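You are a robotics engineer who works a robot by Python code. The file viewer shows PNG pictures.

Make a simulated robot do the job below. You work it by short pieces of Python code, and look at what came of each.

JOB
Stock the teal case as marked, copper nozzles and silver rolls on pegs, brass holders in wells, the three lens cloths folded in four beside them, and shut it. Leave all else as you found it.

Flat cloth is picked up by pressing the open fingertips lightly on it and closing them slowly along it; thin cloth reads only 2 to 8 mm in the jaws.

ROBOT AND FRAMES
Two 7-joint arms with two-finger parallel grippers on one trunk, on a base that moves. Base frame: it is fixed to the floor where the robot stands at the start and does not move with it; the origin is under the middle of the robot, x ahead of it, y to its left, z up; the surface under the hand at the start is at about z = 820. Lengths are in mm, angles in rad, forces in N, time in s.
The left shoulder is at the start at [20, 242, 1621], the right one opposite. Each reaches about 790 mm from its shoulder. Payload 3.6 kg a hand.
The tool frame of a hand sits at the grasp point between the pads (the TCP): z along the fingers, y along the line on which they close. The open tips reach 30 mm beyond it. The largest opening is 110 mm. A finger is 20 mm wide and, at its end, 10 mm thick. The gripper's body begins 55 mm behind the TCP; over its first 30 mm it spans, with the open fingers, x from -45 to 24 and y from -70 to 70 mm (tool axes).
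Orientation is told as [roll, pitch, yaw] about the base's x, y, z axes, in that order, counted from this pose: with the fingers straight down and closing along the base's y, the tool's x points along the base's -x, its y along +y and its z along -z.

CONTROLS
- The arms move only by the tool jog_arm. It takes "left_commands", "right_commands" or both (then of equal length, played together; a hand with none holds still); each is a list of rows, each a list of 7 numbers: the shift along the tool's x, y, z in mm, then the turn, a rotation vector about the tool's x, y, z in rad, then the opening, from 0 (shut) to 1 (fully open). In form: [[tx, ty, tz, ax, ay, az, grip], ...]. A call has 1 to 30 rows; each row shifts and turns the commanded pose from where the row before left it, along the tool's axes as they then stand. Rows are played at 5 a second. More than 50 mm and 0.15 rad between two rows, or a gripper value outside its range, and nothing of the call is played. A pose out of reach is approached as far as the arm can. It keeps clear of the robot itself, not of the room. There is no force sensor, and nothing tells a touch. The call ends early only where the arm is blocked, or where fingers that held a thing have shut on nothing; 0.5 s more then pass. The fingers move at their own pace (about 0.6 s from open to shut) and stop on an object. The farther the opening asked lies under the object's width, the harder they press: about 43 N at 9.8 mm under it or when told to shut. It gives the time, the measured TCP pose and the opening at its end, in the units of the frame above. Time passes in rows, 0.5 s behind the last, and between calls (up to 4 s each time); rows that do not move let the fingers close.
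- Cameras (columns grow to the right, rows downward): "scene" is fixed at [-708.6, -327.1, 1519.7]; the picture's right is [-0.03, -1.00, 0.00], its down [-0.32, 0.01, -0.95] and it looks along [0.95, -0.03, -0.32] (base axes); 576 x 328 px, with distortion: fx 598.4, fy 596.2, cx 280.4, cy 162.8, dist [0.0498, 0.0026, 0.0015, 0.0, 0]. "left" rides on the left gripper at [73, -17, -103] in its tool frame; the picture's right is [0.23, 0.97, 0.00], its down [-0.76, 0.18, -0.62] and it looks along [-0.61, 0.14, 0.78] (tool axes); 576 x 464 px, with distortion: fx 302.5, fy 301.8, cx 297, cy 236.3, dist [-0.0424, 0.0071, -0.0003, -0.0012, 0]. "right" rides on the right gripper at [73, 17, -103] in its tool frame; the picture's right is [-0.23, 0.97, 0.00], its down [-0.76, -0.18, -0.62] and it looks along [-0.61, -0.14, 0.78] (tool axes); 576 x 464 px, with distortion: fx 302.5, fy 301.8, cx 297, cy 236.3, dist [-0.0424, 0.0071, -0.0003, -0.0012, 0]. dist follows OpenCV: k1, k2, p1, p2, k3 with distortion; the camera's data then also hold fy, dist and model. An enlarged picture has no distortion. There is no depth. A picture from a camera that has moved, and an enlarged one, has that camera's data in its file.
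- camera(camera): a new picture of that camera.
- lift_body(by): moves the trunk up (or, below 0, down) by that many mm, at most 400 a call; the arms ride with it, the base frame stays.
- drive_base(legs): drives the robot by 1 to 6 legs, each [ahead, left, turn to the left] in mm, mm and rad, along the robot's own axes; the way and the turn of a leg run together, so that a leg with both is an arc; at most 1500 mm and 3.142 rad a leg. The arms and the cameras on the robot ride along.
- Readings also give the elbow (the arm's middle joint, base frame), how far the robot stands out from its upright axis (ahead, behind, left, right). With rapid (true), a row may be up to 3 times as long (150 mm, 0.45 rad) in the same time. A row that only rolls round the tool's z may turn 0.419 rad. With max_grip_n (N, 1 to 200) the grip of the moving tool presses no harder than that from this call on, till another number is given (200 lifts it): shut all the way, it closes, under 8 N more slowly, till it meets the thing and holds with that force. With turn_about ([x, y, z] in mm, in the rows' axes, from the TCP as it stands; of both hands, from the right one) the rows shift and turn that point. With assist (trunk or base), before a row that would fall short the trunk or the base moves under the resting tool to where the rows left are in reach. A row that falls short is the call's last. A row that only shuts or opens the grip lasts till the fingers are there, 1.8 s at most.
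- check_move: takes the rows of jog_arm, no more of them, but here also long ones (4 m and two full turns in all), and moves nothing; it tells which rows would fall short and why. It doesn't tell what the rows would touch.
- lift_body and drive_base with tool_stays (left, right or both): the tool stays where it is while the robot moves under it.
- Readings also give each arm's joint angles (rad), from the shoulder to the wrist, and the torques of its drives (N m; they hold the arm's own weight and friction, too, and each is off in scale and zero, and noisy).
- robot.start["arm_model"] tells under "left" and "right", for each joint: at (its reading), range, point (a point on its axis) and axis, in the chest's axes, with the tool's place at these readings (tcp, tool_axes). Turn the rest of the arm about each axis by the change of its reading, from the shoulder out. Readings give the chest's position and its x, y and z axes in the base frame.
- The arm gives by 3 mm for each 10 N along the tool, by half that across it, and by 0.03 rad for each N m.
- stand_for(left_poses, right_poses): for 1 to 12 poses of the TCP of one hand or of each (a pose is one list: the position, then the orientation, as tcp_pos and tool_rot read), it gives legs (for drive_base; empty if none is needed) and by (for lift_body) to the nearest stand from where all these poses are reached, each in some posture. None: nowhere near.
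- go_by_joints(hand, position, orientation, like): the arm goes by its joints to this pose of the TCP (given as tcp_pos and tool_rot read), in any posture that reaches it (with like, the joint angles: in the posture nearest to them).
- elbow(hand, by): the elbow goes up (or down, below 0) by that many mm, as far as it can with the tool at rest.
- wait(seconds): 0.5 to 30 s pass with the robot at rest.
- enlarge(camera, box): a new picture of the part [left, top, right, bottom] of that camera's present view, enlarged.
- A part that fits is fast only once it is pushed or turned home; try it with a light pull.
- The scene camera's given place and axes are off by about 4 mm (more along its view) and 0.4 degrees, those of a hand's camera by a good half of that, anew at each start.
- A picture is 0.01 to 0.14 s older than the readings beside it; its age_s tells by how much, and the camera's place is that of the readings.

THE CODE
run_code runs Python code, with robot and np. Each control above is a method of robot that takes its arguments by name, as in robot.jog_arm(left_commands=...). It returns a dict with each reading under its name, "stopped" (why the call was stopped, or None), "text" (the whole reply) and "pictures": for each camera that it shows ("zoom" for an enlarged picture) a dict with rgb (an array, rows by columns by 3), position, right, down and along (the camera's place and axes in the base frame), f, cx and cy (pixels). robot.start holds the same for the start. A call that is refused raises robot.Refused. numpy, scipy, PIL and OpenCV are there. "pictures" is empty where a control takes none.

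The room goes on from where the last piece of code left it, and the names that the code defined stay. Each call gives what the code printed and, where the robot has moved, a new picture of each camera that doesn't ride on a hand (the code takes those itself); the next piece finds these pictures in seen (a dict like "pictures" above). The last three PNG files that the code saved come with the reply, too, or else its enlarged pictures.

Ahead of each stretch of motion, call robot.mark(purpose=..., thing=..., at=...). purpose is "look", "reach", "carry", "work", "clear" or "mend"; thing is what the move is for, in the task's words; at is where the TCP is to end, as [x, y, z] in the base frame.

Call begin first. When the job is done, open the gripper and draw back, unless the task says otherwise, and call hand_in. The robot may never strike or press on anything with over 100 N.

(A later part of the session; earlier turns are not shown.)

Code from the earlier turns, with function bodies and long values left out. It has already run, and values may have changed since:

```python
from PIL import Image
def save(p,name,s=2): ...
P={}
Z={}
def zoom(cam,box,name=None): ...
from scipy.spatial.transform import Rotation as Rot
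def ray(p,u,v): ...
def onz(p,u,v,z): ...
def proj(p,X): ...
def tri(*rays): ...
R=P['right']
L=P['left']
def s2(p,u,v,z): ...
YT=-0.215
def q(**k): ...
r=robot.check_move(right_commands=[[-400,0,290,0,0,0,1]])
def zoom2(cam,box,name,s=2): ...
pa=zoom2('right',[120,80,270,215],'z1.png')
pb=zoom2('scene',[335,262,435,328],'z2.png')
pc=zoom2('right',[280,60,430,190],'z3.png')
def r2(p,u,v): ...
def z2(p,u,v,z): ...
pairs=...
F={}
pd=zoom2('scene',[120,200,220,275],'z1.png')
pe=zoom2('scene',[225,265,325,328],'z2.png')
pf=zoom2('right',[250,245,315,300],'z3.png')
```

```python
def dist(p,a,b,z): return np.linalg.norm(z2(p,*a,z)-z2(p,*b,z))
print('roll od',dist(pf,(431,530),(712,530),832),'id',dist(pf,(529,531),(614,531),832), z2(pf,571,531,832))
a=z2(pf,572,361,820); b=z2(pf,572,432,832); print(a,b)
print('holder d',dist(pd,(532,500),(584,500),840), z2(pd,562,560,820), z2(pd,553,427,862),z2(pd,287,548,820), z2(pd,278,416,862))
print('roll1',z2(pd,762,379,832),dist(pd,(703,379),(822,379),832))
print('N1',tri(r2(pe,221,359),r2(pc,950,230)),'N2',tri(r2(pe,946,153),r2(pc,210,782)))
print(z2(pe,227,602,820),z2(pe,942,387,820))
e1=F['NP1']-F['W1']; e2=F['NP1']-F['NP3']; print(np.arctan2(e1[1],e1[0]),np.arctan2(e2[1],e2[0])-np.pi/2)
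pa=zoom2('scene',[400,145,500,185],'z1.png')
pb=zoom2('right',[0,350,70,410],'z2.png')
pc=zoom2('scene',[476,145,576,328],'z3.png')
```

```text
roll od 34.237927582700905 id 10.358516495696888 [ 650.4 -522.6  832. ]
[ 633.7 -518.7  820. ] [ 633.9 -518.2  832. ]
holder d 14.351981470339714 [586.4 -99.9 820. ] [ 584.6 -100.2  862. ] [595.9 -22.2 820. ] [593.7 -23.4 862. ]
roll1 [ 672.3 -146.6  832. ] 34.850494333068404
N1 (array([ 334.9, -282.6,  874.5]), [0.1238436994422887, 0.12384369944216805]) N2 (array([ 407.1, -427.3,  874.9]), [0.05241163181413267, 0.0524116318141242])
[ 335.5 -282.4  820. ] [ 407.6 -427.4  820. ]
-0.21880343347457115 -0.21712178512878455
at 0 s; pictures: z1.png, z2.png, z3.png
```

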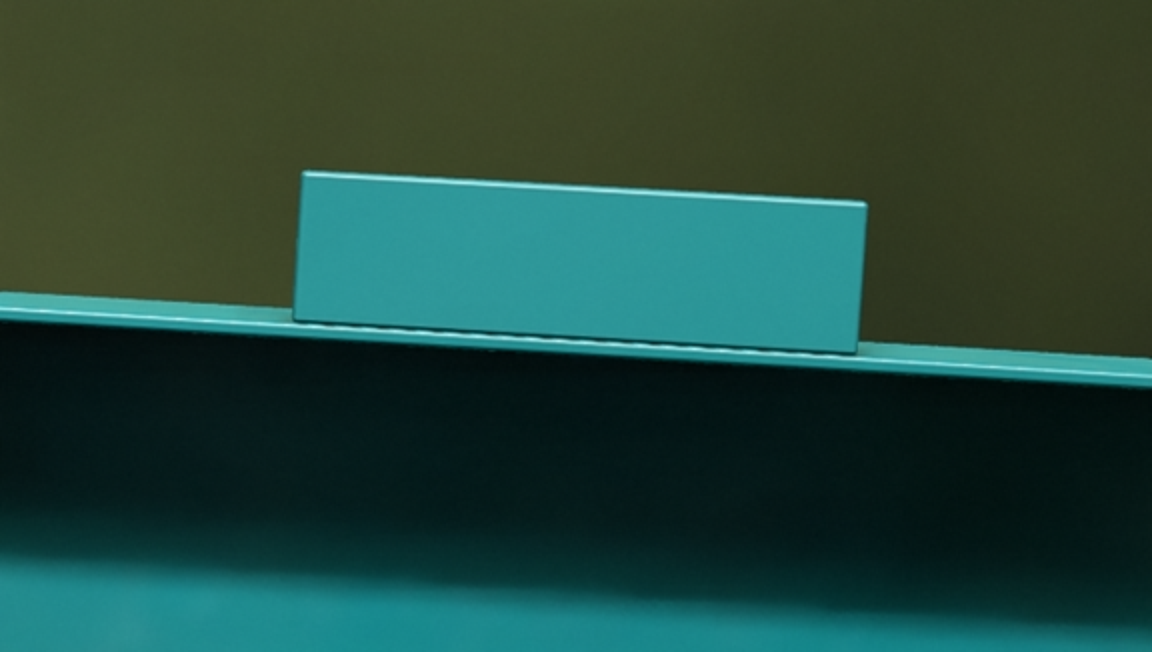

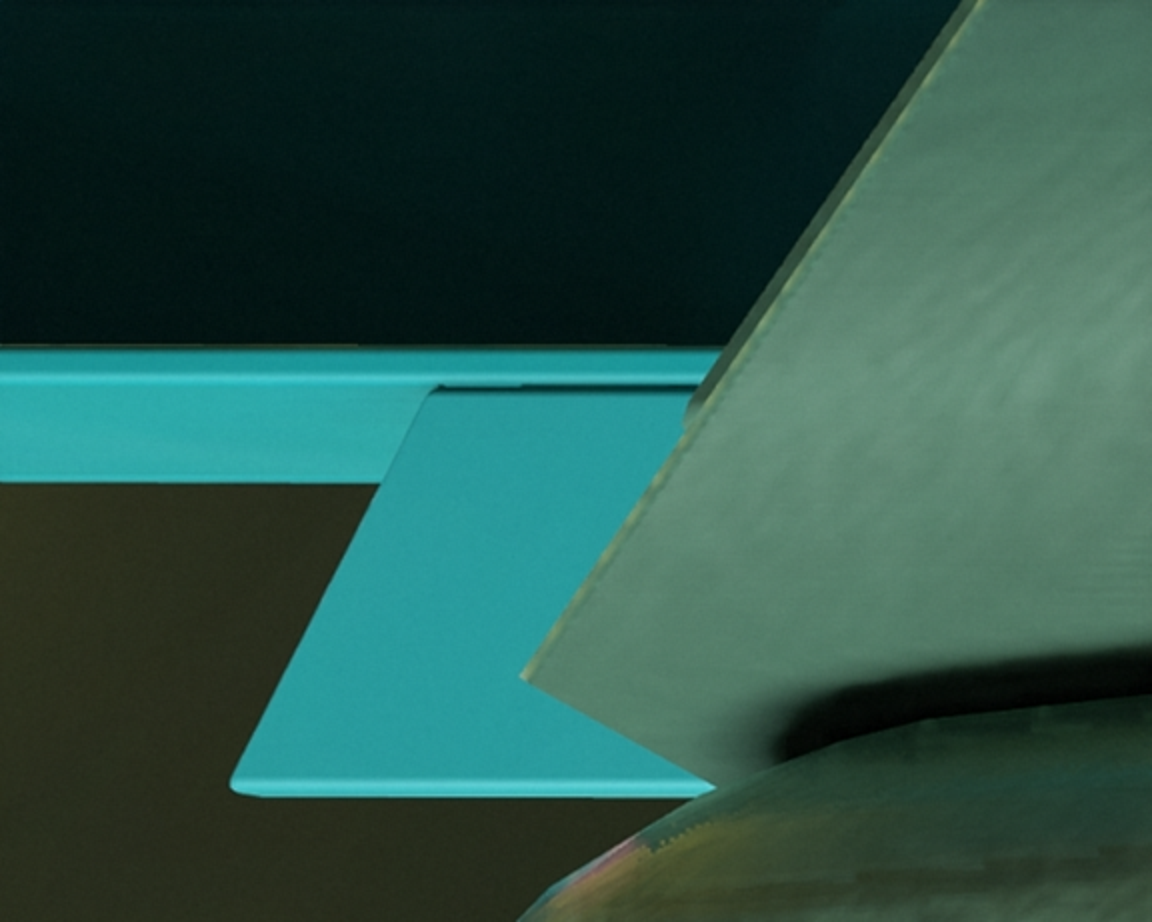

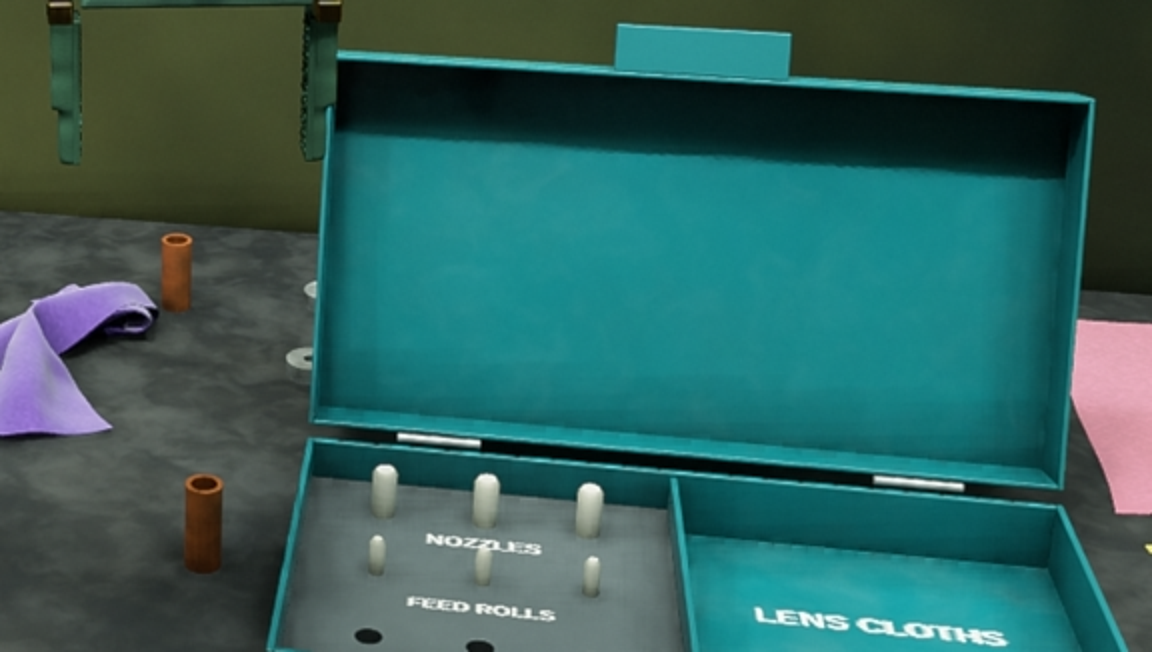

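```python
YT=-0.218
E1=np.array([np.cos(YT),np.sin(YT),0]);E2=np.array([-np.sin(YT),np.cos(YT),0]);EZ=np.array([0,0,1.])
def T(X): X=np.array(X,float); return np.array([X@E1,X@E2,X[2]])
def B(u,v,z): return u*E1+v*E2+z*EZ
def onplane(ry,P0,n): o,d=ry; return o+d*((np.array(P0)-o)@n)/(d@n)
t1=tri(r2(pa,866,204),r2(pb,233,787)); t2=tri(r2(pa,857,351),r2(pb,430,392)); print('tab',T(t1[0]),t1[1],T(t2[0]),t2[1])
print('tab left',T(onplane(r2(pa,304,174),t1[0],E1)))
for k,v in F.items(): print(k,T(v))
print('rim back-left',T(z2(pc,309,439,865)),'back-right',T(z2(pc,1060,507,865)),'divider',T(z2(pc,674,479,863)),'front-left',T(s2(R,514,97,865)))
vL=T(z2(pc,309,439,865))[1]; vR=T(z2(pc,1060,507,865))[1]
for nm,uv,vv in [('lid bl',(311,421),vL),('lid br',(1062,488),vR),('lid tr',(1094,99),vR),('lid inner back br',(1045,470),vR+3)]:
    print(nm,T(onplane(r2(pc,*uv),B(0,vv,0),E2)))
for nm,X in dict(N1=(335,-282.6,820),N2=(407.3,-427.3,820),N3=(767,-435,820),H1=(595,-22,820),H2=(586,-100,820),H3=(788,-294,820),R1=(672,-146.6,820),R2=(650.4,-522.6,820),R3=(768,-545,820),tabNL=(317,77.6,820),tabFL=(1001,-72,820),base=(0,0,0),pink1=(720,-1107,820),pink2=(445,-998,820)).items(): print(nm,T(X))
```

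```text
tab [ 645.9 -654.8 1123.3] [0.2553506896919468, 0.2553506896919549] [ 638.7 -655.  1097.1] [0.5040419739940789, 0.5040419739943331]
tab left [ 645.9 -554.7 1123.4]
NP1 [ 533.8 -432.8  871. ]
NP2 [ 533.8 -493.3  871. ]
NP3 [ 533.9 -553.7  871. ]
RP1 [ 468.7 -432.7  862.5]
RP2 [ 468.8 -493.2  862.2]
RP3 [ 468.6 -553.6  862.5]
W1 [ 403.1 -432.7  840.1]
W2 [ 403.  -493.1  840. ]
corner [ 568.3 -388.5  842.4]
corner2 [ 570.  -602.1  840.3]
W3 [ 403.  -553.5  840. ]
rim back-left [ 573.9 -383.4  865. ] back-right [ 573.4 -824.7  865. ] divider [ 568.7 -604.3  863. ] front-left [ 344.4 -381.7  865. ]
lid bl [ 585.2 -383.4  871.6]
lid br [ 575.5 -824.7  876.5]
lid tr [ 634.4 -824.7 1098.2]
lid inner back br [ 603.1 -821.7  872.7]
N1 [ 388.2 -203.5  820. ]
N2 [ 490.1 -329.1  820. ]
N3 [ 842.9 -258.8  820. ]
H1 [585.7 107.2 820. ]
H2 [593.8  29.1 820. ]
H3 [ 832.9 -116.6  820. ]
R1 [687.8   2.2 820. ]
R2 [ 748.  -369.6  820. ]
R3 [ 867.7 -366.   820. ]
tabNL [292.7 144.3 820. ]
tabFL [992.9 146.2 820. ]
base [0. 0. 0.]
pink1 [ 942.4 -925.1  820. ]
pink2 [ 650.3 -878.1  820. ]
at 0 s; pictures: none, as the robot has not moved
```

```python
R0=np.diag([-1.,1,-1])
def Rm(rpy): return Rot.from_euler('xyz',rpy).as_matrix()@R0
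def rpy(M): return Rot.from_matrix(M@R0.T).as_euler('xyz')
ST=dict(robot.start)
def pose(h): return np.array(ST[h+'_tcp_pos'],float),Rm(ST[h+'_tool_rot'])
def row(p0,M0,p1,M1,g): return list(map(float,M0.T@(np.array(p1)-p0)))+list(map(float,Rot.from_matrix(M0.T@M1).as_rotvec()))+[float(g)]
def chk(h,p1,M1):
    p0,M0=pose(h)
    return robot.check_move(**{h+'_commands':[row(p0,M0,p1,M1,1)]})['text']
for x in range(300,1001,50):
    print(x,chk('right',[x,-242,860],Rm([0,0,0]))[40:])
```

```text
300 1: the arm is stretched; short by 42.0 mm and 0.0 rad; the last pose is in reach with the trunk moved by -100.0 mm; with assist the robot looks for a place from which the rows are in reach)
350 1: the arm is stretched; short by 70.0 mm and 0.0 rad; the last pose is in reach with the trunk moved by -150.0 mm; with assist the robot looks for a place from which the rows are in reach)
400 1: the arm is stretched; short by 99.0 mm and 0.0 rad; the last pose is in reach with the trunk moved by -200.0 mm; with assist the robot looks for a place from which the rows are in reach)
450 1: the arm is stretched; short by 129.0 mm and 0.0 rad; the last pose is in reach with the trunk moved by -250.0 mm; with assist the robot looks for a place from which the rows are in reach)
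500 1: the arm is stretched; short by 162.0 mm and 0.0 rad; the last pose is in reach with the trunk moved by -300.0 mm; with assist the robot looks for a place from which the rows are in reach)
550 1: the arm is stretched; short by 196.0 mm and 0.0 rad; the last pose is in reach with the trunk moved by -350.0 mm; with assist the robot looks for a place from which the rows are in reach)
600 1: the arm is stretched; short by 234.0 mm and 0.0 rad; the last pose is in reach with the trunk moved by -450.0 mm; with assist the robot looks for a place from which the rows are in reach)
650 1: the arm is stretched; short by 270.0 mm and 0.0 rad; the last pose is in reach with the trunk moved by -500.0 mm; with assist the robot looks for a place from which the rows are in reach)
700 1: the arm is stretched; short by 309.0 mm and 0.0 rad; the last pose is in reach with the trunk moved by -650.0 mm; with assist the robot looks for a place from which the rows are in reach)
750 1: the arm is stretched; short by 349.0 mm and 0.0 rad; the last pose is in reach with the trunk moved by -650.0 mm; with assist the robot looks for a place from which the rows are in reach)
800 1: the arm is stretched; short by 392.0 mm and 0.0 rad; no clear posture reaches the last pose from here; it does with the base 300.0 mm ahead and 0.0 to the left and the trunk moved by -300.0; with assist the robot looks for a place from which the rows are in reach)
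850 1: the arm is stretched; short by 433.0 mm and 0.0 rad; no clear posture reaches the last pose from here; it does with the base 450.0 mm ahead and 0.0 to the left and the trunk moved by -300.0; with assist the robot looks for a place from which the rows are in reach)
900 1: the arm is stretched; short by 476.0 mm and 0.0 rad; no clear posture reaches the last pose from here; it does with the base 450.0 mm ahead and 0.0 to the left and the trunk moved by -300.0; with assist the robot looks for a place from which the rows are in reach)
950 1: the arm is stretched; short by 520.0 mm and 0.0 rad; no clear posture reaches the last pose from here; it does with the base 450.0 mm ahead and 0.0 to the left and the trunk moved by -300.0; with assist the robot looks for a place from which the rows are in reach)
1000 1: the arm is stretched; short by 565.0 mm and 0.0 rad; no clear posture reaches the last pose from here; it does with the base 600.0 mm ahead and 0.0 to the left and the trunk moved by -300.0; with assist the robot looks for a place from which the rows are in reach)
at 0 s; pictures: scene
```

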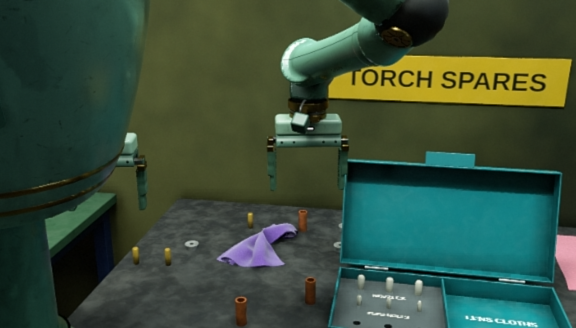

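```python
from scipy.spatial.transform import Slerp
from scipy.optimize import least_squares
GR={'left':1.0,'right':1.0}
def upd(r,show=True):
    for k,v in r.items():
        if k not in('pictures','text'): ST[k]=v
    if r.get('stopped'): print('STOPPED:',r['stopped'])
    if show: state()
    return r
def state(hs=('left','right')):
    for h in hs:
        p,M=pose(h); a=rpy(M)
        print(h,'T',T(p),'rpy',['%.3f'%x for x in (a[0],a[1],a[2]-YT)],'open',ST[h+'_opening'],'elbowT',T(ST[h+'_elbow']),'q',['%.2f'%x for x in ST[h+'_joint angles']])
    x,y,hd=ST['robot x, y, heading']
    print('t',ST['t'],'baseT',T([x,y,0])[:2],'hd %.3f'%(hd-YT),'chestT',T(ST['chest position']),'out',ST['stands out'],'cz',ST['chest axes'][2])
def MT(yaw=0,tilt=0,roll=0):
    # yaw relative to table; tilt>0: fingers point forward
    return Rm([roll,-tilt,YT+yaw])
def densepath(p0,M0,g0,wps,blend):
    pts=[np.array(p0,float)]+[np.array(w[0],float) for w in wps]; Ms=[M0]; gs=[g0]
    for w in wps:
        Ms.append(w[1] if len(w)>1 and w[1] is not None else Ms[-1]); gs.append(w[2] if len(w)>2 and w[2] is not None else gs[-1])
    n=len(wps); s=np.linspace(0,n,n*200+1); pts=np.array(pts)
    def lin(x): return np.array([np.interp(x,np.arange(n+1),pts[:,k]) for k in range(3)]).T
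    Pp=lin(s)
    for i in range(1,n):
        la=np.linalg.norm(pts[i]-pts[i-1]); lb=np.linalg.norm(pts[i+1]-pts[i])
        if min(la,lb)<1e-6: continue
        b=min(blend,0.45*la,0.45*lb)
        if b<=0: continue
        sa,sb=i-b/la,i+b/lb; m=(s>sa)&(s<sb); x=s[m]
        t=np.where(x<i,0.5*(x-sa)/(i-sa),0.5+0.5*(x-i)/(sb-i))[:,None]
        Pp[m]=(1-t)**2*lin(sa)+2*t*(1-t)*pts[i]+t**2*lin(sb)
    Rs=Slerp(np.arange(n+1),Rot.from_matrix(np.array(Ms)))(s)
    return s,Pp,Rs,np.interp(s,np.arange(n+1),gs)
def plan(paths,v=45,w=0.13,blend=30,vend=None,n=None):
    # paths: {hand:[(p,M,g),...]} same number of waypoints per hand
    D={h:densepath(*pose(h),GR[h],wp,blend) for h,wp in paths.items()}
    cost=None
    for h,(s,Pp,Rs,g) in D.items():
        vv=np.array(v,float)[np.minimum(s[:-1].astype(int),len(v)-1)] if np.ndim(v) else v
        c=np.maximum(np.linalg.norm(np.diff(Pp,axis=0),axis=1)/vv,(Rs[:-1].inv()*Rs[1:]).magnitude()/w)
        c=np.maximum(c,np.abs(np.diff(g))/0.35)+1e-9
        cost=c if cost is None else np.maximum(cost,c)
    C=np.r_[0,np.cumsum(cost)]
    N=max(1,int(np.ceil(C[-1]+(1.0 if C[-1]>2 else 0)))) if n is None else n
    wts=np.ones(N)
    if N>3: wts[0]=wts[-1]=0.5
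    tt=np.cumsum(wts)/wts.sum()*C[-1]
    out={}
    for h,(s,Pp,Rs,g) in D.items():
        p,M=pose(h); rows=[]
        for t in tt:
            x=np.interp(t,C,np.arange(len(C))); i=min(int(x),len(C)-2); f=x-i
            p1=Pp[i]*(1-f)+Pp[i+1]*f; M1=(Rs[i]*Rot.from_rotvec(f*(Rs[i].inv()*Rs[i+1]).as_rotvec())).as_matrix()
            rows.append(row(p,M,p1,M1,np.clip(g[i]*(1-f)+g[i+1]*f,0,1))); p,M=p1,M1
        out[h]=rows
    return out
def play(rows,show=True,**kw):
    N=len(next(iter(rows.values()))); r=None
    for i in range(0,N,30):
        r=robot.jog_arm(**{h+'_commands':rw[i:i+30] for h,rw in rows.items()},**kw)
        for h,rw in rows.items(): GR[h]=rw[i:i+30][-1][6]
        upd(r,False)
        if r.get('stopped'): break
    extra=[l for l in r['text'].split('\n') if not any(l.startswith(k) for k in ('t:','left_','right_','trunk travel','robot x','stands out','chest '))]
    if extra: print('NOTE',extra)
    if show: state(tuple(rows.keys()))
    return r
def check(rows):
    t=robot.check_move(**{h+'_commands':rw[:30] for h,rw in rows.items()})['text']; return t
def go(h,wps,v=45,blend=30,w=0.13,show=True,test=True,**kw):
    rows=plan({h:wps},v=v,blend=blend,w=w)
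    if test:
        t=check(rows)
        if 'short' in t and 'would fall short' in t: print('CHECK',t); raise RuntimeError('unreachable')
    return play(rows,show=show,**kw)
def mark(purpose,thing,at): robot.mark(purpose=purpose,thing=thing,at=[float(x) for x in at])
def cam(c,name=None,s=2):
    p=robot.camera(camera=c)['pictures'][c]
    if name: save(p,name,s)
    return p
mark('reach','copper nozzle',B(388,-203,890))
r=upd(robot.lift_body(by=-330,tool_stays='both'));print(r['text'])
```

```text
left T [ 287.4    7.1 1127.6] rpy ['0.000', '-0.003', '0.220'] open 109.9 elbowT [  72.7  203.4 1326. ] q ['0.26', '-0.11', '-0.97', '1.41', '0.82', '-2.01', '1.65']
right T [ 375.3 -337.  1156.2] rpy ['-0.005', '-0.005', '0.223'] open 109.9 elbowT [ 154.3 -488.3 1459. ] q ['0.00', '1.08', '-0.54', '1.80', '1.35', '-1.46', '0.90']
t 0.8 baseT [1.4 1.2] hd 0.214 chestT [   0.6   -0.3 1618. ] out [350.0, 270.0, 300.0, 580.0] cz [0.0005, -0.0003, 1.0]
t: 0.8
left_tcp_pos: [282.1, -55.2, 1127.6]
left_tool_rot: [0.0, -0.003, 0.002]
left_opening: 109.9
left_joint angles: [0.26, -0.113, -0.969, 1.405, 0.817, -2.012, 1.646]
left_joint torques: [6.32, -9.35, 0.55, 6.48, -0.13, 0.03, 0.04]
left_elbow: [115.0, 182.9, 1326.0]
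left hand out of reach, approached as far as the arm can: row 1
right_tcp_pos: [293.5, -410.2, 1156.2]
right_tool_rot: [-0.005, -0.005, 0.005]
right_opening: 109.9
right_joint angles: [0.002, 1.084, -0.538, 1.799, 1.349, -1.457, 0.897]
right_joint torques: [6.95, 9.51, 5.14, 3.11, -0.02, 0.0, 0.04]
right_elbow: [45.0, -510.1, 1459.0]
trunk travel left (down, up): [-731.0, 32.0]
robot x, y, heading: [1.6, 0.9, -0.004]
stands out: [350.0, 270.0, 300.0, 580.0]
chest position: [0.5, -0.4, 1618.0]
chest axes: [[1.0, 0.0, -0.0005], [0.0, 1.0, 0.0003], [0.0005, -0.0003, 1.0]]
at 1 s; pictures: scene
```

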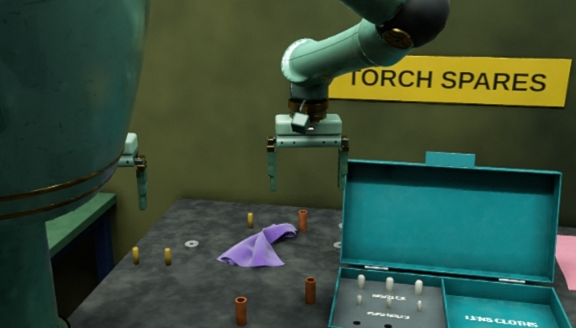

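```python
AM=robot.start['arm_model']
def fk(h,q):
    m=AM[h]; Rc=np.eye(3); tc=np.zeros(3); pts=[]
    for i in range(7):
        a=np.array(m['axis'][i],float); a/=np.linalg.norm(a); p=np.array(m['point'][i],float)
        pts.append(Rc@p+tc)
        Ri=Rot.from_rotvec(a*(q[i]-m['at'][i])).as_matrix()
        tc=Rc@(p-Ri@p)+tc; Rc=Rc@Ri
    A=np.array(m['tool_axes'],float).T; U,_,Vt=np.linalg.svd(A)
    return Rc@np.array(m['tcp'])+tc,Rc@(U@Vt),np.array(pts)
def chest(u,v,hd,z): return B(u,v,z),Rot.from_euler('z',YT+hd).as_matrix()
def chestnow(): return np.array(ST['chest position']),np.array(ST['chest axes']).T
def ik(h,p,M,ch,q0,wq=3.0,margin=0.03):
    c,C=ch; pl=C.T@(p-c); Ml=C.T@M; rg=np.array(AM[h]['range']); q0=np.clip(np.array(q0,float),rg[:,0]+margin+1e-3,rg[:,1]-margin-1e-3)
    def f(q,wq):
        a,A,_=fk(h,q); return np.r_[a-pl,200*Rot.from_matrix(Ml.T@A).as_rotvec(),wq*(q-q0)]
    s=least_squares(f,q0,bounds=(rg[:,0]+margin,rg[:,1]-margin),args=(wq,),max_nfev=60)
    e=np.linalg.norm(s.fun[:6]); pts=fk(h,s.x)[2]
    return s.x,e,T(C@pts[3]+c)
def fq(q): return '['+' '.join('%.2f'%x for x in q)+']'
print(fk('left',ST['left_joint angles'])[0]+ST['chest position'],ST['left_tcp_pos'])
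qL=np.array([0.0,1.075,0.539,1.792,-1.342,-1.456,-0.892])
for s6 in (1,-1):
  for s7 in (1,-1):
    qq=qL.copy();qq[5]*=s6;qq[6]*=s7; a,A,pts=fk('left',qq); print(qq,a,A[:,2],pts[3])
q=np.array(ST['left_joint angles'])
for dz in (0,50,100,200,330):
    c,C=chestnow(); q,e,el=ik('left',*pose('left'),(c-[0,0,dz],C),q); print(dz,fq(q),round(e,1),el)
for d in ([0,0,-100],[0,0,-330],[0,100,0],[-50,300,-100],[-50,300,-330]):
    print(d,robot.check_move(left_commands=[d+[0,0,0,1]])['text'])
print(robot.check_move(right_commands=[[0,0,-330,0,0,0,1]])['text'])
```

```text
[ 281.5  -55.1 1128. ] [282.1, -55.2, 1127.6]
[ 0.   1.1  0.5  1.8 -1.3 -1.5 -0.9] [248.2 607.  190.9] [-0.2  0.2  0.9] [  44.7  523.6 -135.2]
[ 0.   1.1  0.5  1.8 -1.3 -1.5  0.9] [248.1 607.1 190.9] [-0.2  0.2  0.9] [  44.7  523.6 -135.2]
[ 0.   1.1  0.5  1.8 -1.3  1.5 -0.9] [397.7 409.5 -22.2] [ 0.6 -0.8 -0.2] [  44.7  523.6 -135.2]
[ 0.   1.1  0.5  1.8 -1.3  1.5  0.9] [397.8 409.5 -22.3] [ 0.6 -0.8 -0.2] [  44.7  523.6 -135.2]
0 [0.26 -0.12 -0.97 1.40 0.82 -2.01 1.65] 0.0 [  73.7  202.6 1325.9]
50 [0.21 -0.17 -0.88 1.56 0.89 -2.29 1.74] 0.0 [  63.8  186.5 1275. ]
100 [0.13 -0.29 -0.75 1.68 0.93 -2.60 1.80] 0.0 [  48.6  146.5 1230.6]
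200 [0.08 -0.37 -0.74 1.93 0.99 -2.83 1.89] 42.1 [  38.1  121.2 1137.2]
330 [0.14 -0.37 -0.82 2.17 1.01 -2.83 1.93] 116.5 [  55.1  123.5 1011.1]
[0, 0, -100] every row is in reach
[0, 0, -330] every row is in reach
[0, 100, 0] every row is in reach
[-50, 300, -100] every row is in reach
[-50, 300, -330] every row is in reach
every row is in reach
at 1 s; pictures: scene
```

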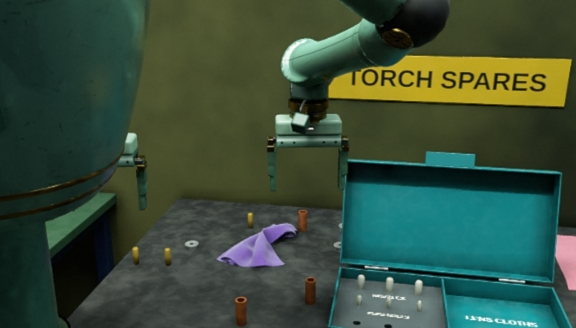

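```python
qN=np.array([0.3,0.9,-0.5,1.6,1.2,-1.6,0.9])
TG=dict(N1=(388,-203,885),N2=(490,-329,885),N3=(843,-259,885),R1=(688,2,852),R2=(748,-370,852),R3=(868,-366,852),H1=(586,107,875),H2=(594,29,875),H3=(833,-117,875),NP1=(534,-433,950),NP3=(534,-554,950),RP3=(469,-554,900),W1=(403,-433,880),W3=(403,-554,880))
def survey(h,ch,names,yaw=0,tilt=0):
    for k in names:
        q,e,el=ik(h,B(*TG[k]),MT(yaw,tilt),ch,qN,wq=1.0); print(' ',k,fq(q),'err %.0f'%e,el)
print('L -10'); survey('left',chest(130,-385,-0.17,1290),['N1','N2','NP1','NP3'])
print('L -45'); survey('left',chest(140,-370,-0.785,1230),TG.keys())
print('R 0'); survey('right',chest(100,-300,0,1290),['N1','N2','NP1','NP3'])
```

```text
L -10
  N1 [0.08 0.84 -0.78 2.31 1.32 -2.06 1.89] err 0 [ 265.4   59.1 1069. ]
  N2 [0.49 0.41 -0.94 1.84 1.44 -2.23 1.95] err 0 [ 359.4  -73.4 1037.7]
  NP1 [0.84 0.16 -1.09 1.55 1.64 -2.27 2.10] err 0 [ 432.8 -166.  1092.4]
  NP3 [0.87 -0.28 -0.96 1.03 1.32 -2.18 1.91] err 0 [ 402.7 -297.4 1113.4]
L -45
  N1 [1.35 1.62 -2.54 2.48 0.97 -1.00 2.15] err 73 [ 542.1   12.1 1206.8]
  N2 [0.14 1.15 -0.72 2.47 1.51 -1.93 2.48] err 0 [ 550.9  -46.4 1090.5]
  N3 [0.57 0.98 -0.38 1.10 1.63 -1.91 1.20] err 0 [ 589.7 -119.8 1090.6]
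  R1 [0.44 1.84 -1.53 1.59 2.18 -0.63 0.45] err 0 [ 526.6   21.7 1281.5]
  R2 [0.51 0.88 -0.54 1.44 1.59 -1.91 1.63] err 0 [ 575.7 -138.  1057.7]
  R3 [0.95 0.61 -0.46 0.52 1.26 -1.74 1.00] err 0 [ 605.9 -256.9 1098.8]
  H1 [1.18 2.23 -2.13 1.68 2.02 -0.81 0.27] err 0 [ 394.3   88.7 1281.1]
  H2 [0.67 2.08 -1.86 1.90 1.92 -0.50 0.52] err 0 [ 467.1   50.3 1324.3]
  H3 [0.13 1.22 -0.16 1.10 1.77 -1.67 0.89] err 0 [ 561.2  -36.5 1123.5]
  NP1 [0.86 0.96 -1.08 2.23 1.92 -2.12 2.65] err 0 [ 608.7 -154.9 1110.4]
  NP3 [1.06 0.60 -1.21 1.84 1.92 -2.14 2.66] err 0 [ 605.9 -275.6 1106.6]
  RP3 [0.88 0.49 -1.21 1.90 1.76 -2.17 2.79] err 0 [ 574.5 -286.6 1055.7]
  W1 [0.75 0.75 -1.39 2.36 1.57 -2.05 2.97] err 6 [ 583.  -200.  1052.9]
  W3 [0.81 0.38 -1.28 1.95 1.69 -2.22 2.96] err 0 [ 546.8 -306.  1029.5]
R 0
  N1 [0.51 -0.15 -1.15 1.48 1.25 -2.29 2.06] err 0 [ 279.8 -467.9 1031.1]
  N2 [0.60 0.12 -0.95 1.51 1.34 -2.21 1.74] err 0 [ 311.  -554.1 1042.4]
  NP1 [0.81 0.43 -0.99 1.63 1.68 -2.22 1.72] err 0 [ 344.3 -647.9 1099.6]
  NP3 [0.72 0.69 -0.83 1.70 1.70 -2.14 1.46] err 0 [ 301.2 -723.6 1111.4]
at 1 s; pictures: none, as the robot has not moved
```

```python
mark('reach','copper nozzle',[270,225,1150])
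go('left',[(np.array([270,225,1150.]),Rm([0,0,0.17]),0.6)])
P['L1']=cam('left','left.png')
```

```text
NOTE ["left joints allow a turn about the tool's z of: [4.712, -1.92]"]
left T [ 214.1  278.8 1149.7] rpy ['0.002', '-0.002', '0.385'] open 66.0 elbowT [ -50.6  395.4 1346.1] q ['-0.03', '0.57', '-0.55', '2.00', '1.12', '-2.01', '1.51']
t 2.8 baseT [1.4 1.2] hd 0.214 chestT [   0.4   -0.  1617.5] out [350.0, 270.0, 470.0, 580.0] cz [0.0004, -0.0001, 1.0]
at 3 s; pictures: scene, left.png
```

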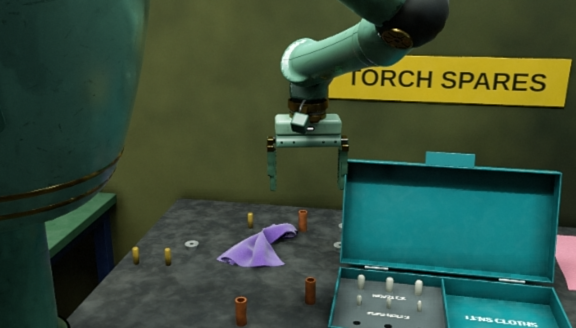

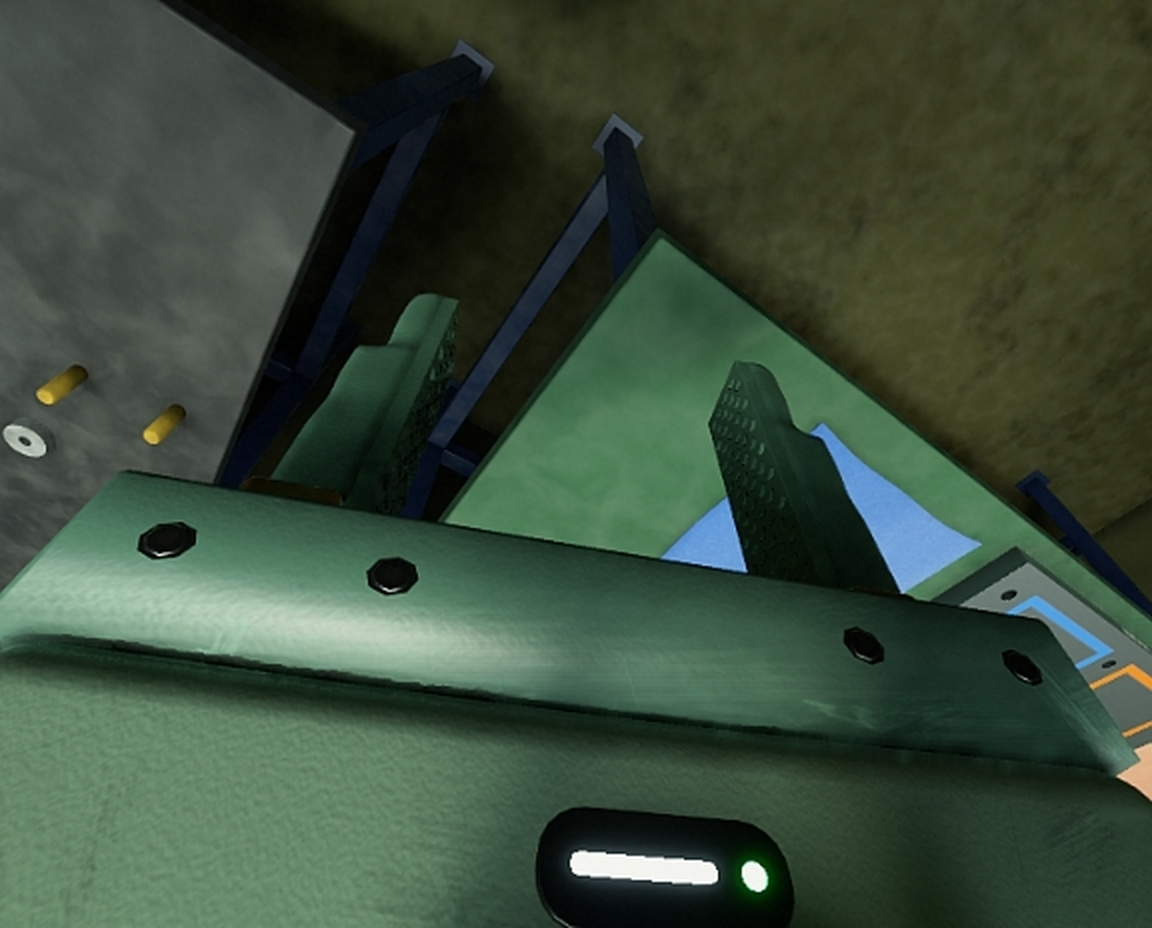

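```python
L1=P['L1']
X,e=tri(r2(L1,659,234),r2(L,1030,298)); print('side corner',T(X),e); ZS=X[2]
X,e=tri(r2(L1,354,133),r2(L,772,257)); print('table corner',T(X),e)
print('blue',T(z2(L1,823,423,ZS)),T(z2(L1,981,545,ZS)),T(z2(L1,662,557,ZS)),T(z2(L,1089,672,ZS)),'plate',T(z2(L1,1017,548,ZS)),T(z2(L1,925,603,ZS)))
print('legs',T(z2(L1,470,65,0)),T(z2(L1,618,137,0)),T(z2(L1,1033,485,0)))
print('H1',T(z2(L1,152,437,862)),'H2',T(z2(L1,47,396,862)),'R1',T(z2(L1,25,440,832)))
def leg_to(u,v,hd):
    # one arc leg from the present stand
    x,y,h0=ST['robot x, y, heading']; d=B(u,v,0)[:2]-np.array([x,y]); dh=YT+hd-h0
    c,s=np.cos(h0),np.sin(h0); dl=np.array([c*d[0]+s*d[1],-s*d[0]+c*d[1]])
    if abs(dh)>1e-4:
        V=np.array([[np.sin(dh),-(1-np.cos(dh))],[1-np.cos(dh),np.sin(dh)]])/dh; dl=np.linalg.solve(V,dl)
    return [float(dl[0]),float(dl[1]),float(dh)]
lg=leg_to(90,-380,-0.17); print(lg)
mark('reach','copper nozzle',B(388,-203,1150))
r=upd(robot.drive_base(legs=[lg]))
P['L2']=cam('left','left.png');P['R2']=cam('right','right.png')
```

```text
side corner [236.3 355.  791. ] [2.5118542932448737, 2.511854293244836]
table corner [295.8 147.6 812.4] [1.9410840647967718, 1.9410840647968346]
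blue [283.2 585.9 791. ] [290.2 854.6 791. ] [506.  576.6 791. ] [554.2 859.8 791. ] plate [269.3 893.3 791. ] [387.1 887.6 791. ]
legs [347.1 111.4   0. ] [290.3 389.5   0. ] [ 303. 1827.    0.]
H1 [579.6 105.3 862. ] H2 [585.8  29.4 862. ] R1 [681.6   1.8 832. ]
[80.71983183971267, -385.44606747838867, -0.384]
left T [ 392.5 -206.2 1149.5] rpy ['0.004', '-0.002', '0.000'] open 66.0 elbowT [ 191.1    2.3 1346. ] q ['-0.03', '0.57', '-0.55', '2.00', '1.12', '-2.01', '1.51']
right T [ 309.8 -836.5 1156.2] rpy ['-0.005', '-0.004', '-0.164'] open 109.9 elbowT [  48.3 -893.9 1458.9] q ['0.00', '1.08', '-0.54', '1.80', '1.35', '-1.46', '0.90']
t 6.2 baseT [  89.6 -380.9] hd -0.169 chestT [  89.3 -383.9 1617.4] out [350.0, 300.0, 470.0, 590.0] cz [0.0003, -0.0012, 1.0]
at 6 s; pictures: scene, left.png, right.png
```

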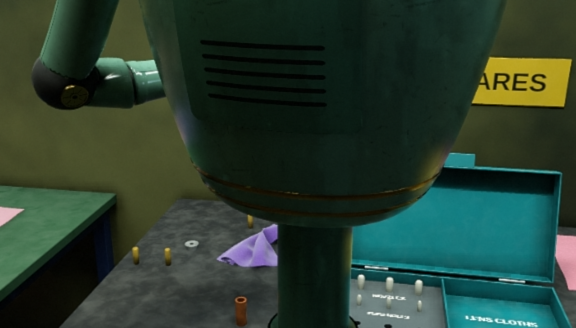

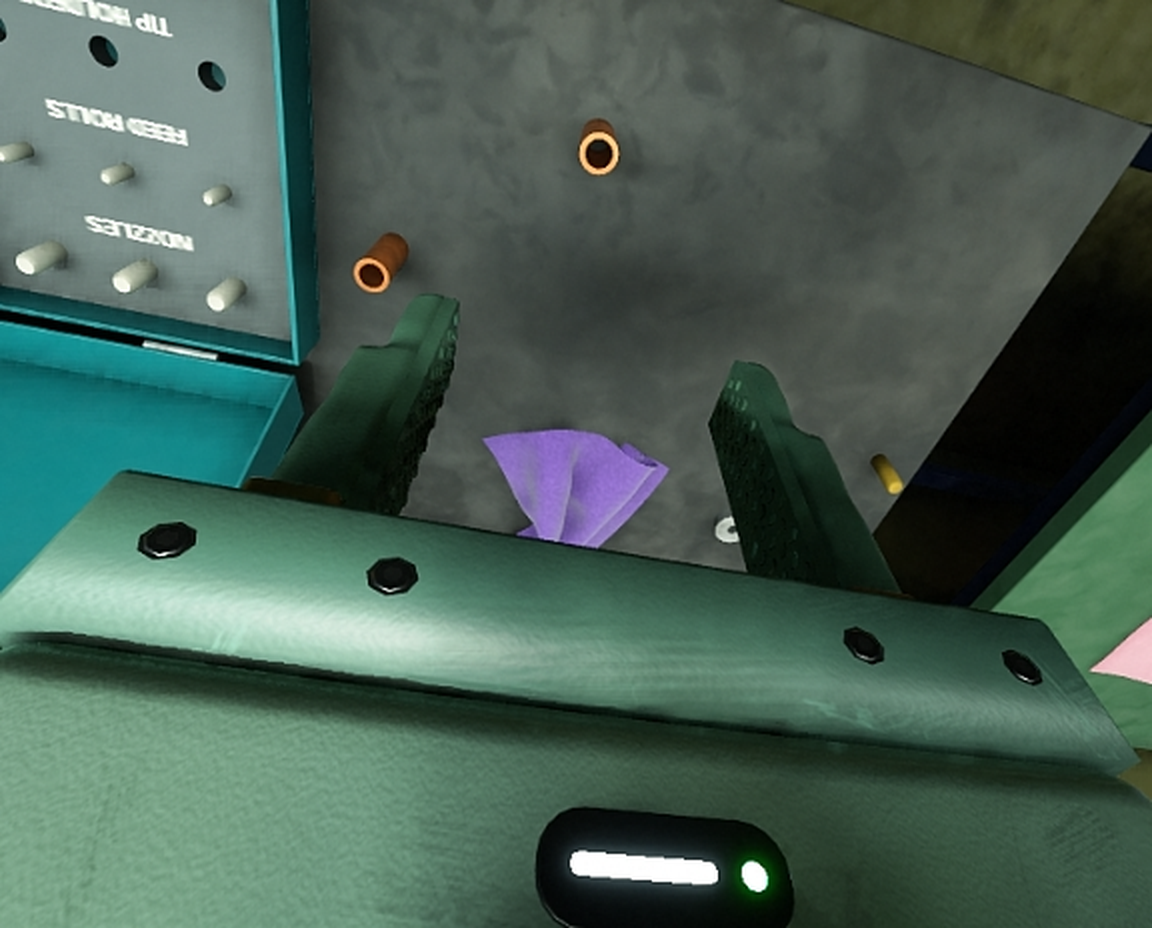

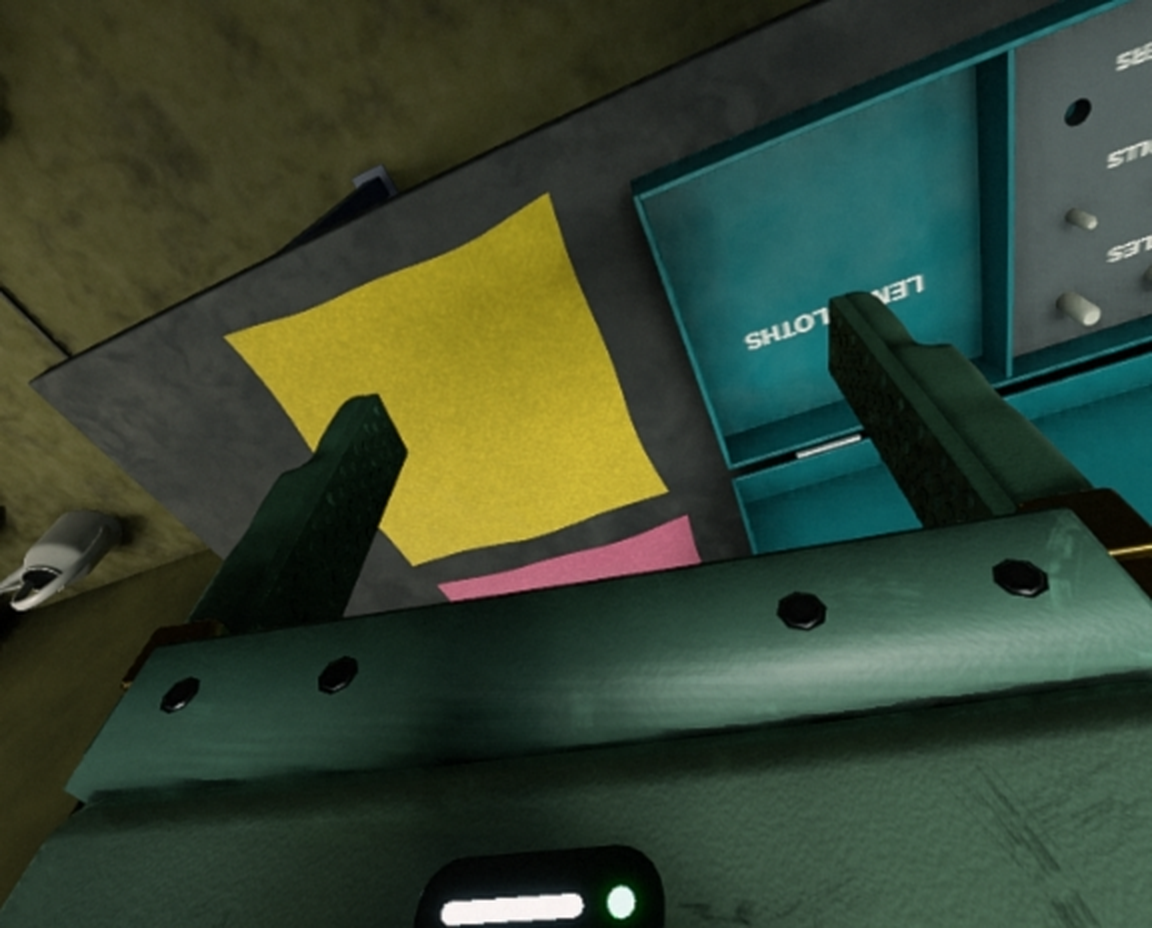

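```python
R2=P['R2'];L2=P['L2']
Yc=[T(z2(R2,*a,821)) for a in [(549,193),(224,336),(413,566),(668,491)]]
print('yellow',Yc,[np.linalg.norm(Yc[i]-Yc[i-1]) for i in range(4)])
print('pink',[T(z2(R2,*a,821)) for a in [(688,515),(438,584)]])
print('table NR',T(z2(R2,30,382,820)),T(z2(R2,820,0,820)),'leg',T(z2(R2,375,185,0)),'case FR',T(z2(R2,635,197,865)),'BR',T(z2(R2,731,468,865)))
print('N1',T(z2(L2,599,154,875)),'N2',T(z2(L2,372,274,875)),'NP1',T(z2(L2,217,300,871)),'W1',T(z2(L2,211,76,840)))
Sx=seen['scene']; c=np.array(ST['chest position'])
n=c-Sx['position']; n[2]=0; n/=np.linalg.norm(n)
for uv in [(135,0),(505,0),(185,150),(446,160),(210,190),(424,195),(278,226),(352,228),(278,310),(352,310),(265,325),(362,325)]:
    X=onplane(ray(Sx,*uv),c,n); print(uv,'r %.0f z %.0f'%(np.linalg.norm((X-c)[:2]),X[2]))
zoom2('scene',[0,170,130,260],'z1.png')
zoom2('scene',[180,150,460,328],'z2.png')
```

```text
yellow [array([ 326.5, -877.3,  821. ]), array([  322.9, -1161.8,   821. ]), array([  608.6, -1169.5,   821. ]), array([ 610.9, -886. ,  821. ])] [np.float64(284.540367906125), np.float64(284.53412861184023), np.float64(285.7749370720129), np.float64(283.56104786771266)]
pink [array([ 648. , -877.4,  821. ]), array([  643.5, -1160.1,   821. ])]
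table NR [  289.5 -1351.7   820. ] [ 288.9 -686.3  820. ] leg [  341.9 -1317.1     0. ] case FR [ 340.1 -822.3  865. ] BR [ 569.7 -821.7  865. ]
N1 [ 386.3 -204.2  875. ] N2 [ 485.7 -328.3  875. ] NP1 [ 527.7 -430.3  871. ] W1 [ 400.9 -431.8  840. ]
(135, 0) r 214 z 1473
(505, 0) r 209 z 1474
(185, 150) r 165 z 1289
(446, 160) r 162 z 1282
(210, 190) r 135 z 1235
(424, 195) r 139 z 1235
(278, 226) r 47 z 1186
(352, 228) r 50 z 1186
(278, 310) r 47 z 1059
(352, 310) r 54 z 1063
(265, 325) r 65 z 1034
(362, 325) r 69 z 1040
at 6 s; pictures: z1.png, z2.png
```

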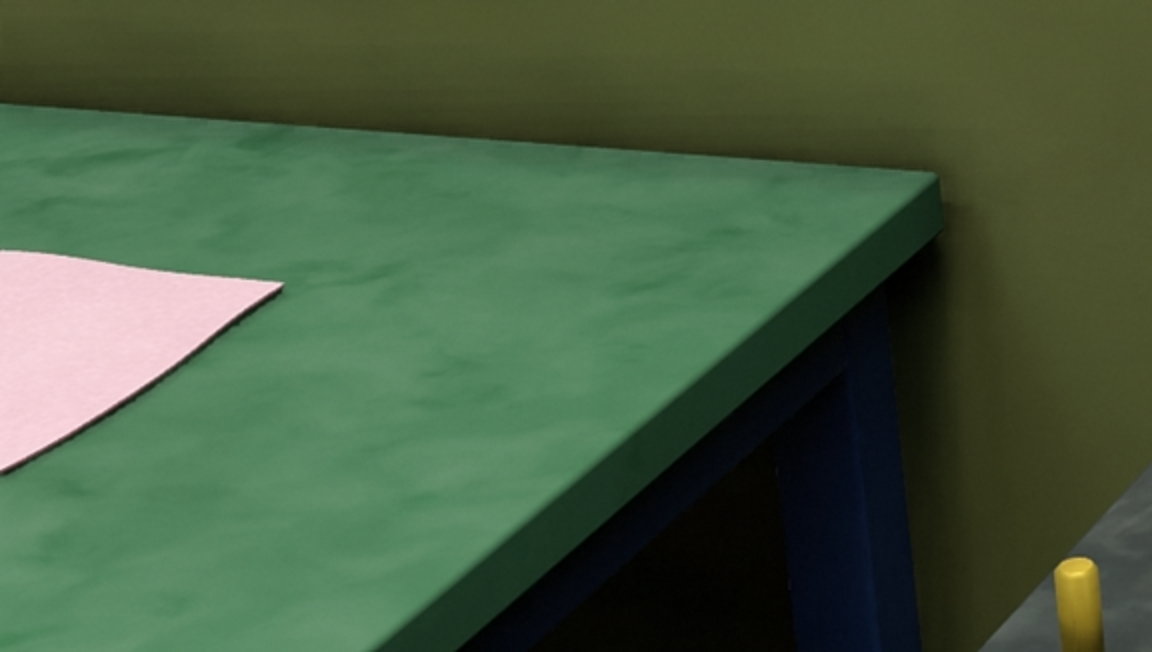

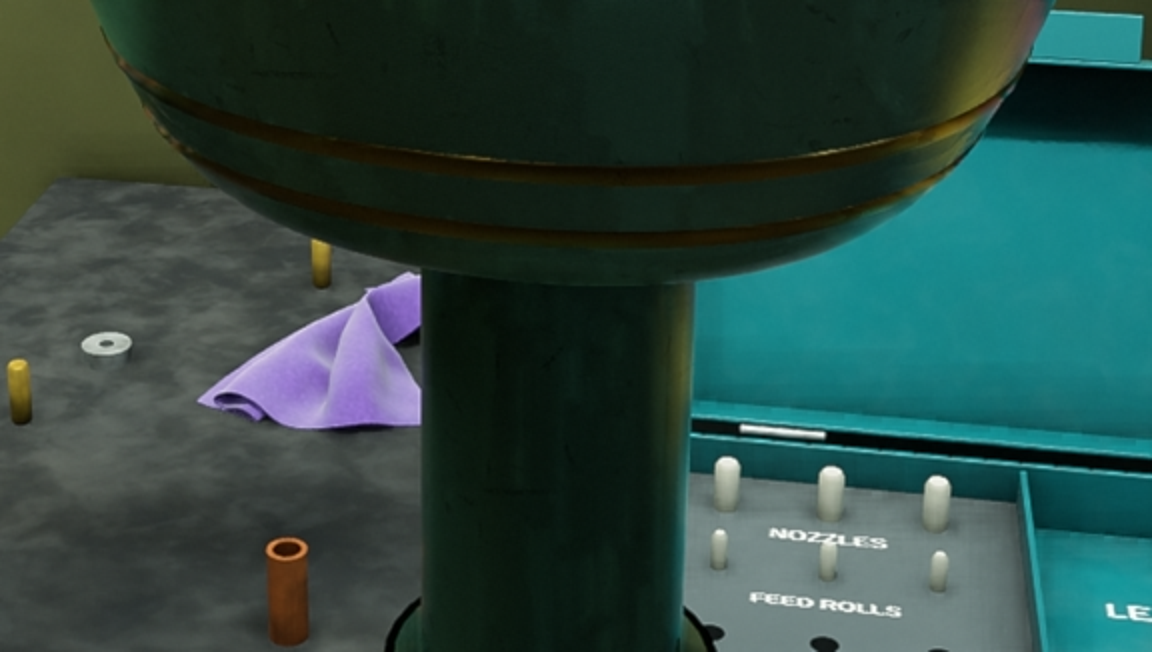

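```python
def zoomat(c,X,size,name=None,base=None):
    p0=base if base is not None else cam(c)
    u,v=proj(p0,X)[0]; W,H=(576,464) if c!='scene' else (576,328)
    w=size;h=size*H/W
    l=min(max(u-w/2,0),W-w);t=min(max(v-h/2,0),H-h)
    box=[int(round(l)),int(round(t)),int(round(l+w)),int(round(t+h))]
    p=zoom(c,box); p['tcp']=pose(c) if c!='scene' else None
    if name: Z[name]=p; save(p,name,2)
    return p
V0=zoomat('left',B(387,-204,865),96)
mark('reach','copper nozzle',B(388,-203,980))
r=upd(robot.lift_body(by=-170),False)
r=upd(robot.lift_body(by=-160,tool_stays='both')); print([l for l in r['text'].split('\n') if 'reach' in l or 'short' in l])
P['L3']=cam('left','left.png')
V1=zoomat('left',B(387,-204,860),96,'z1.png')
save(V0,'z0.png')
```

```text
left T [ 392.4 -204.5  980. ] rpy ['0.000', '-0.004', '0.000'] open 66.0 elbowT [ 302.6   62.  1098.8] q ['0.42', '0.90', '-0.74', '2.47', '1.85', '-2.40', '2.24']
right T [ 310.3 -835.2  987.7] rpy ['-0.005', '-0.004', '-0.162'] open 109.9 elbowT [  65.  -940.1 1291.1] q ['0.20', '1.62', '-0.57', '2.22', '1.72', '-1.41', '1.09']
t 11.6 baseT [  89.6 -380.7] hd -0.169 chestT [ 113.8 -386.6 1290.1] out [350.0, 300.0, 550.0, 620.0] cz [0.0655, -0.0267, 0.9975]
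[]
at 12 s; pictures: scene, left.png, z1.png, z0.png
```

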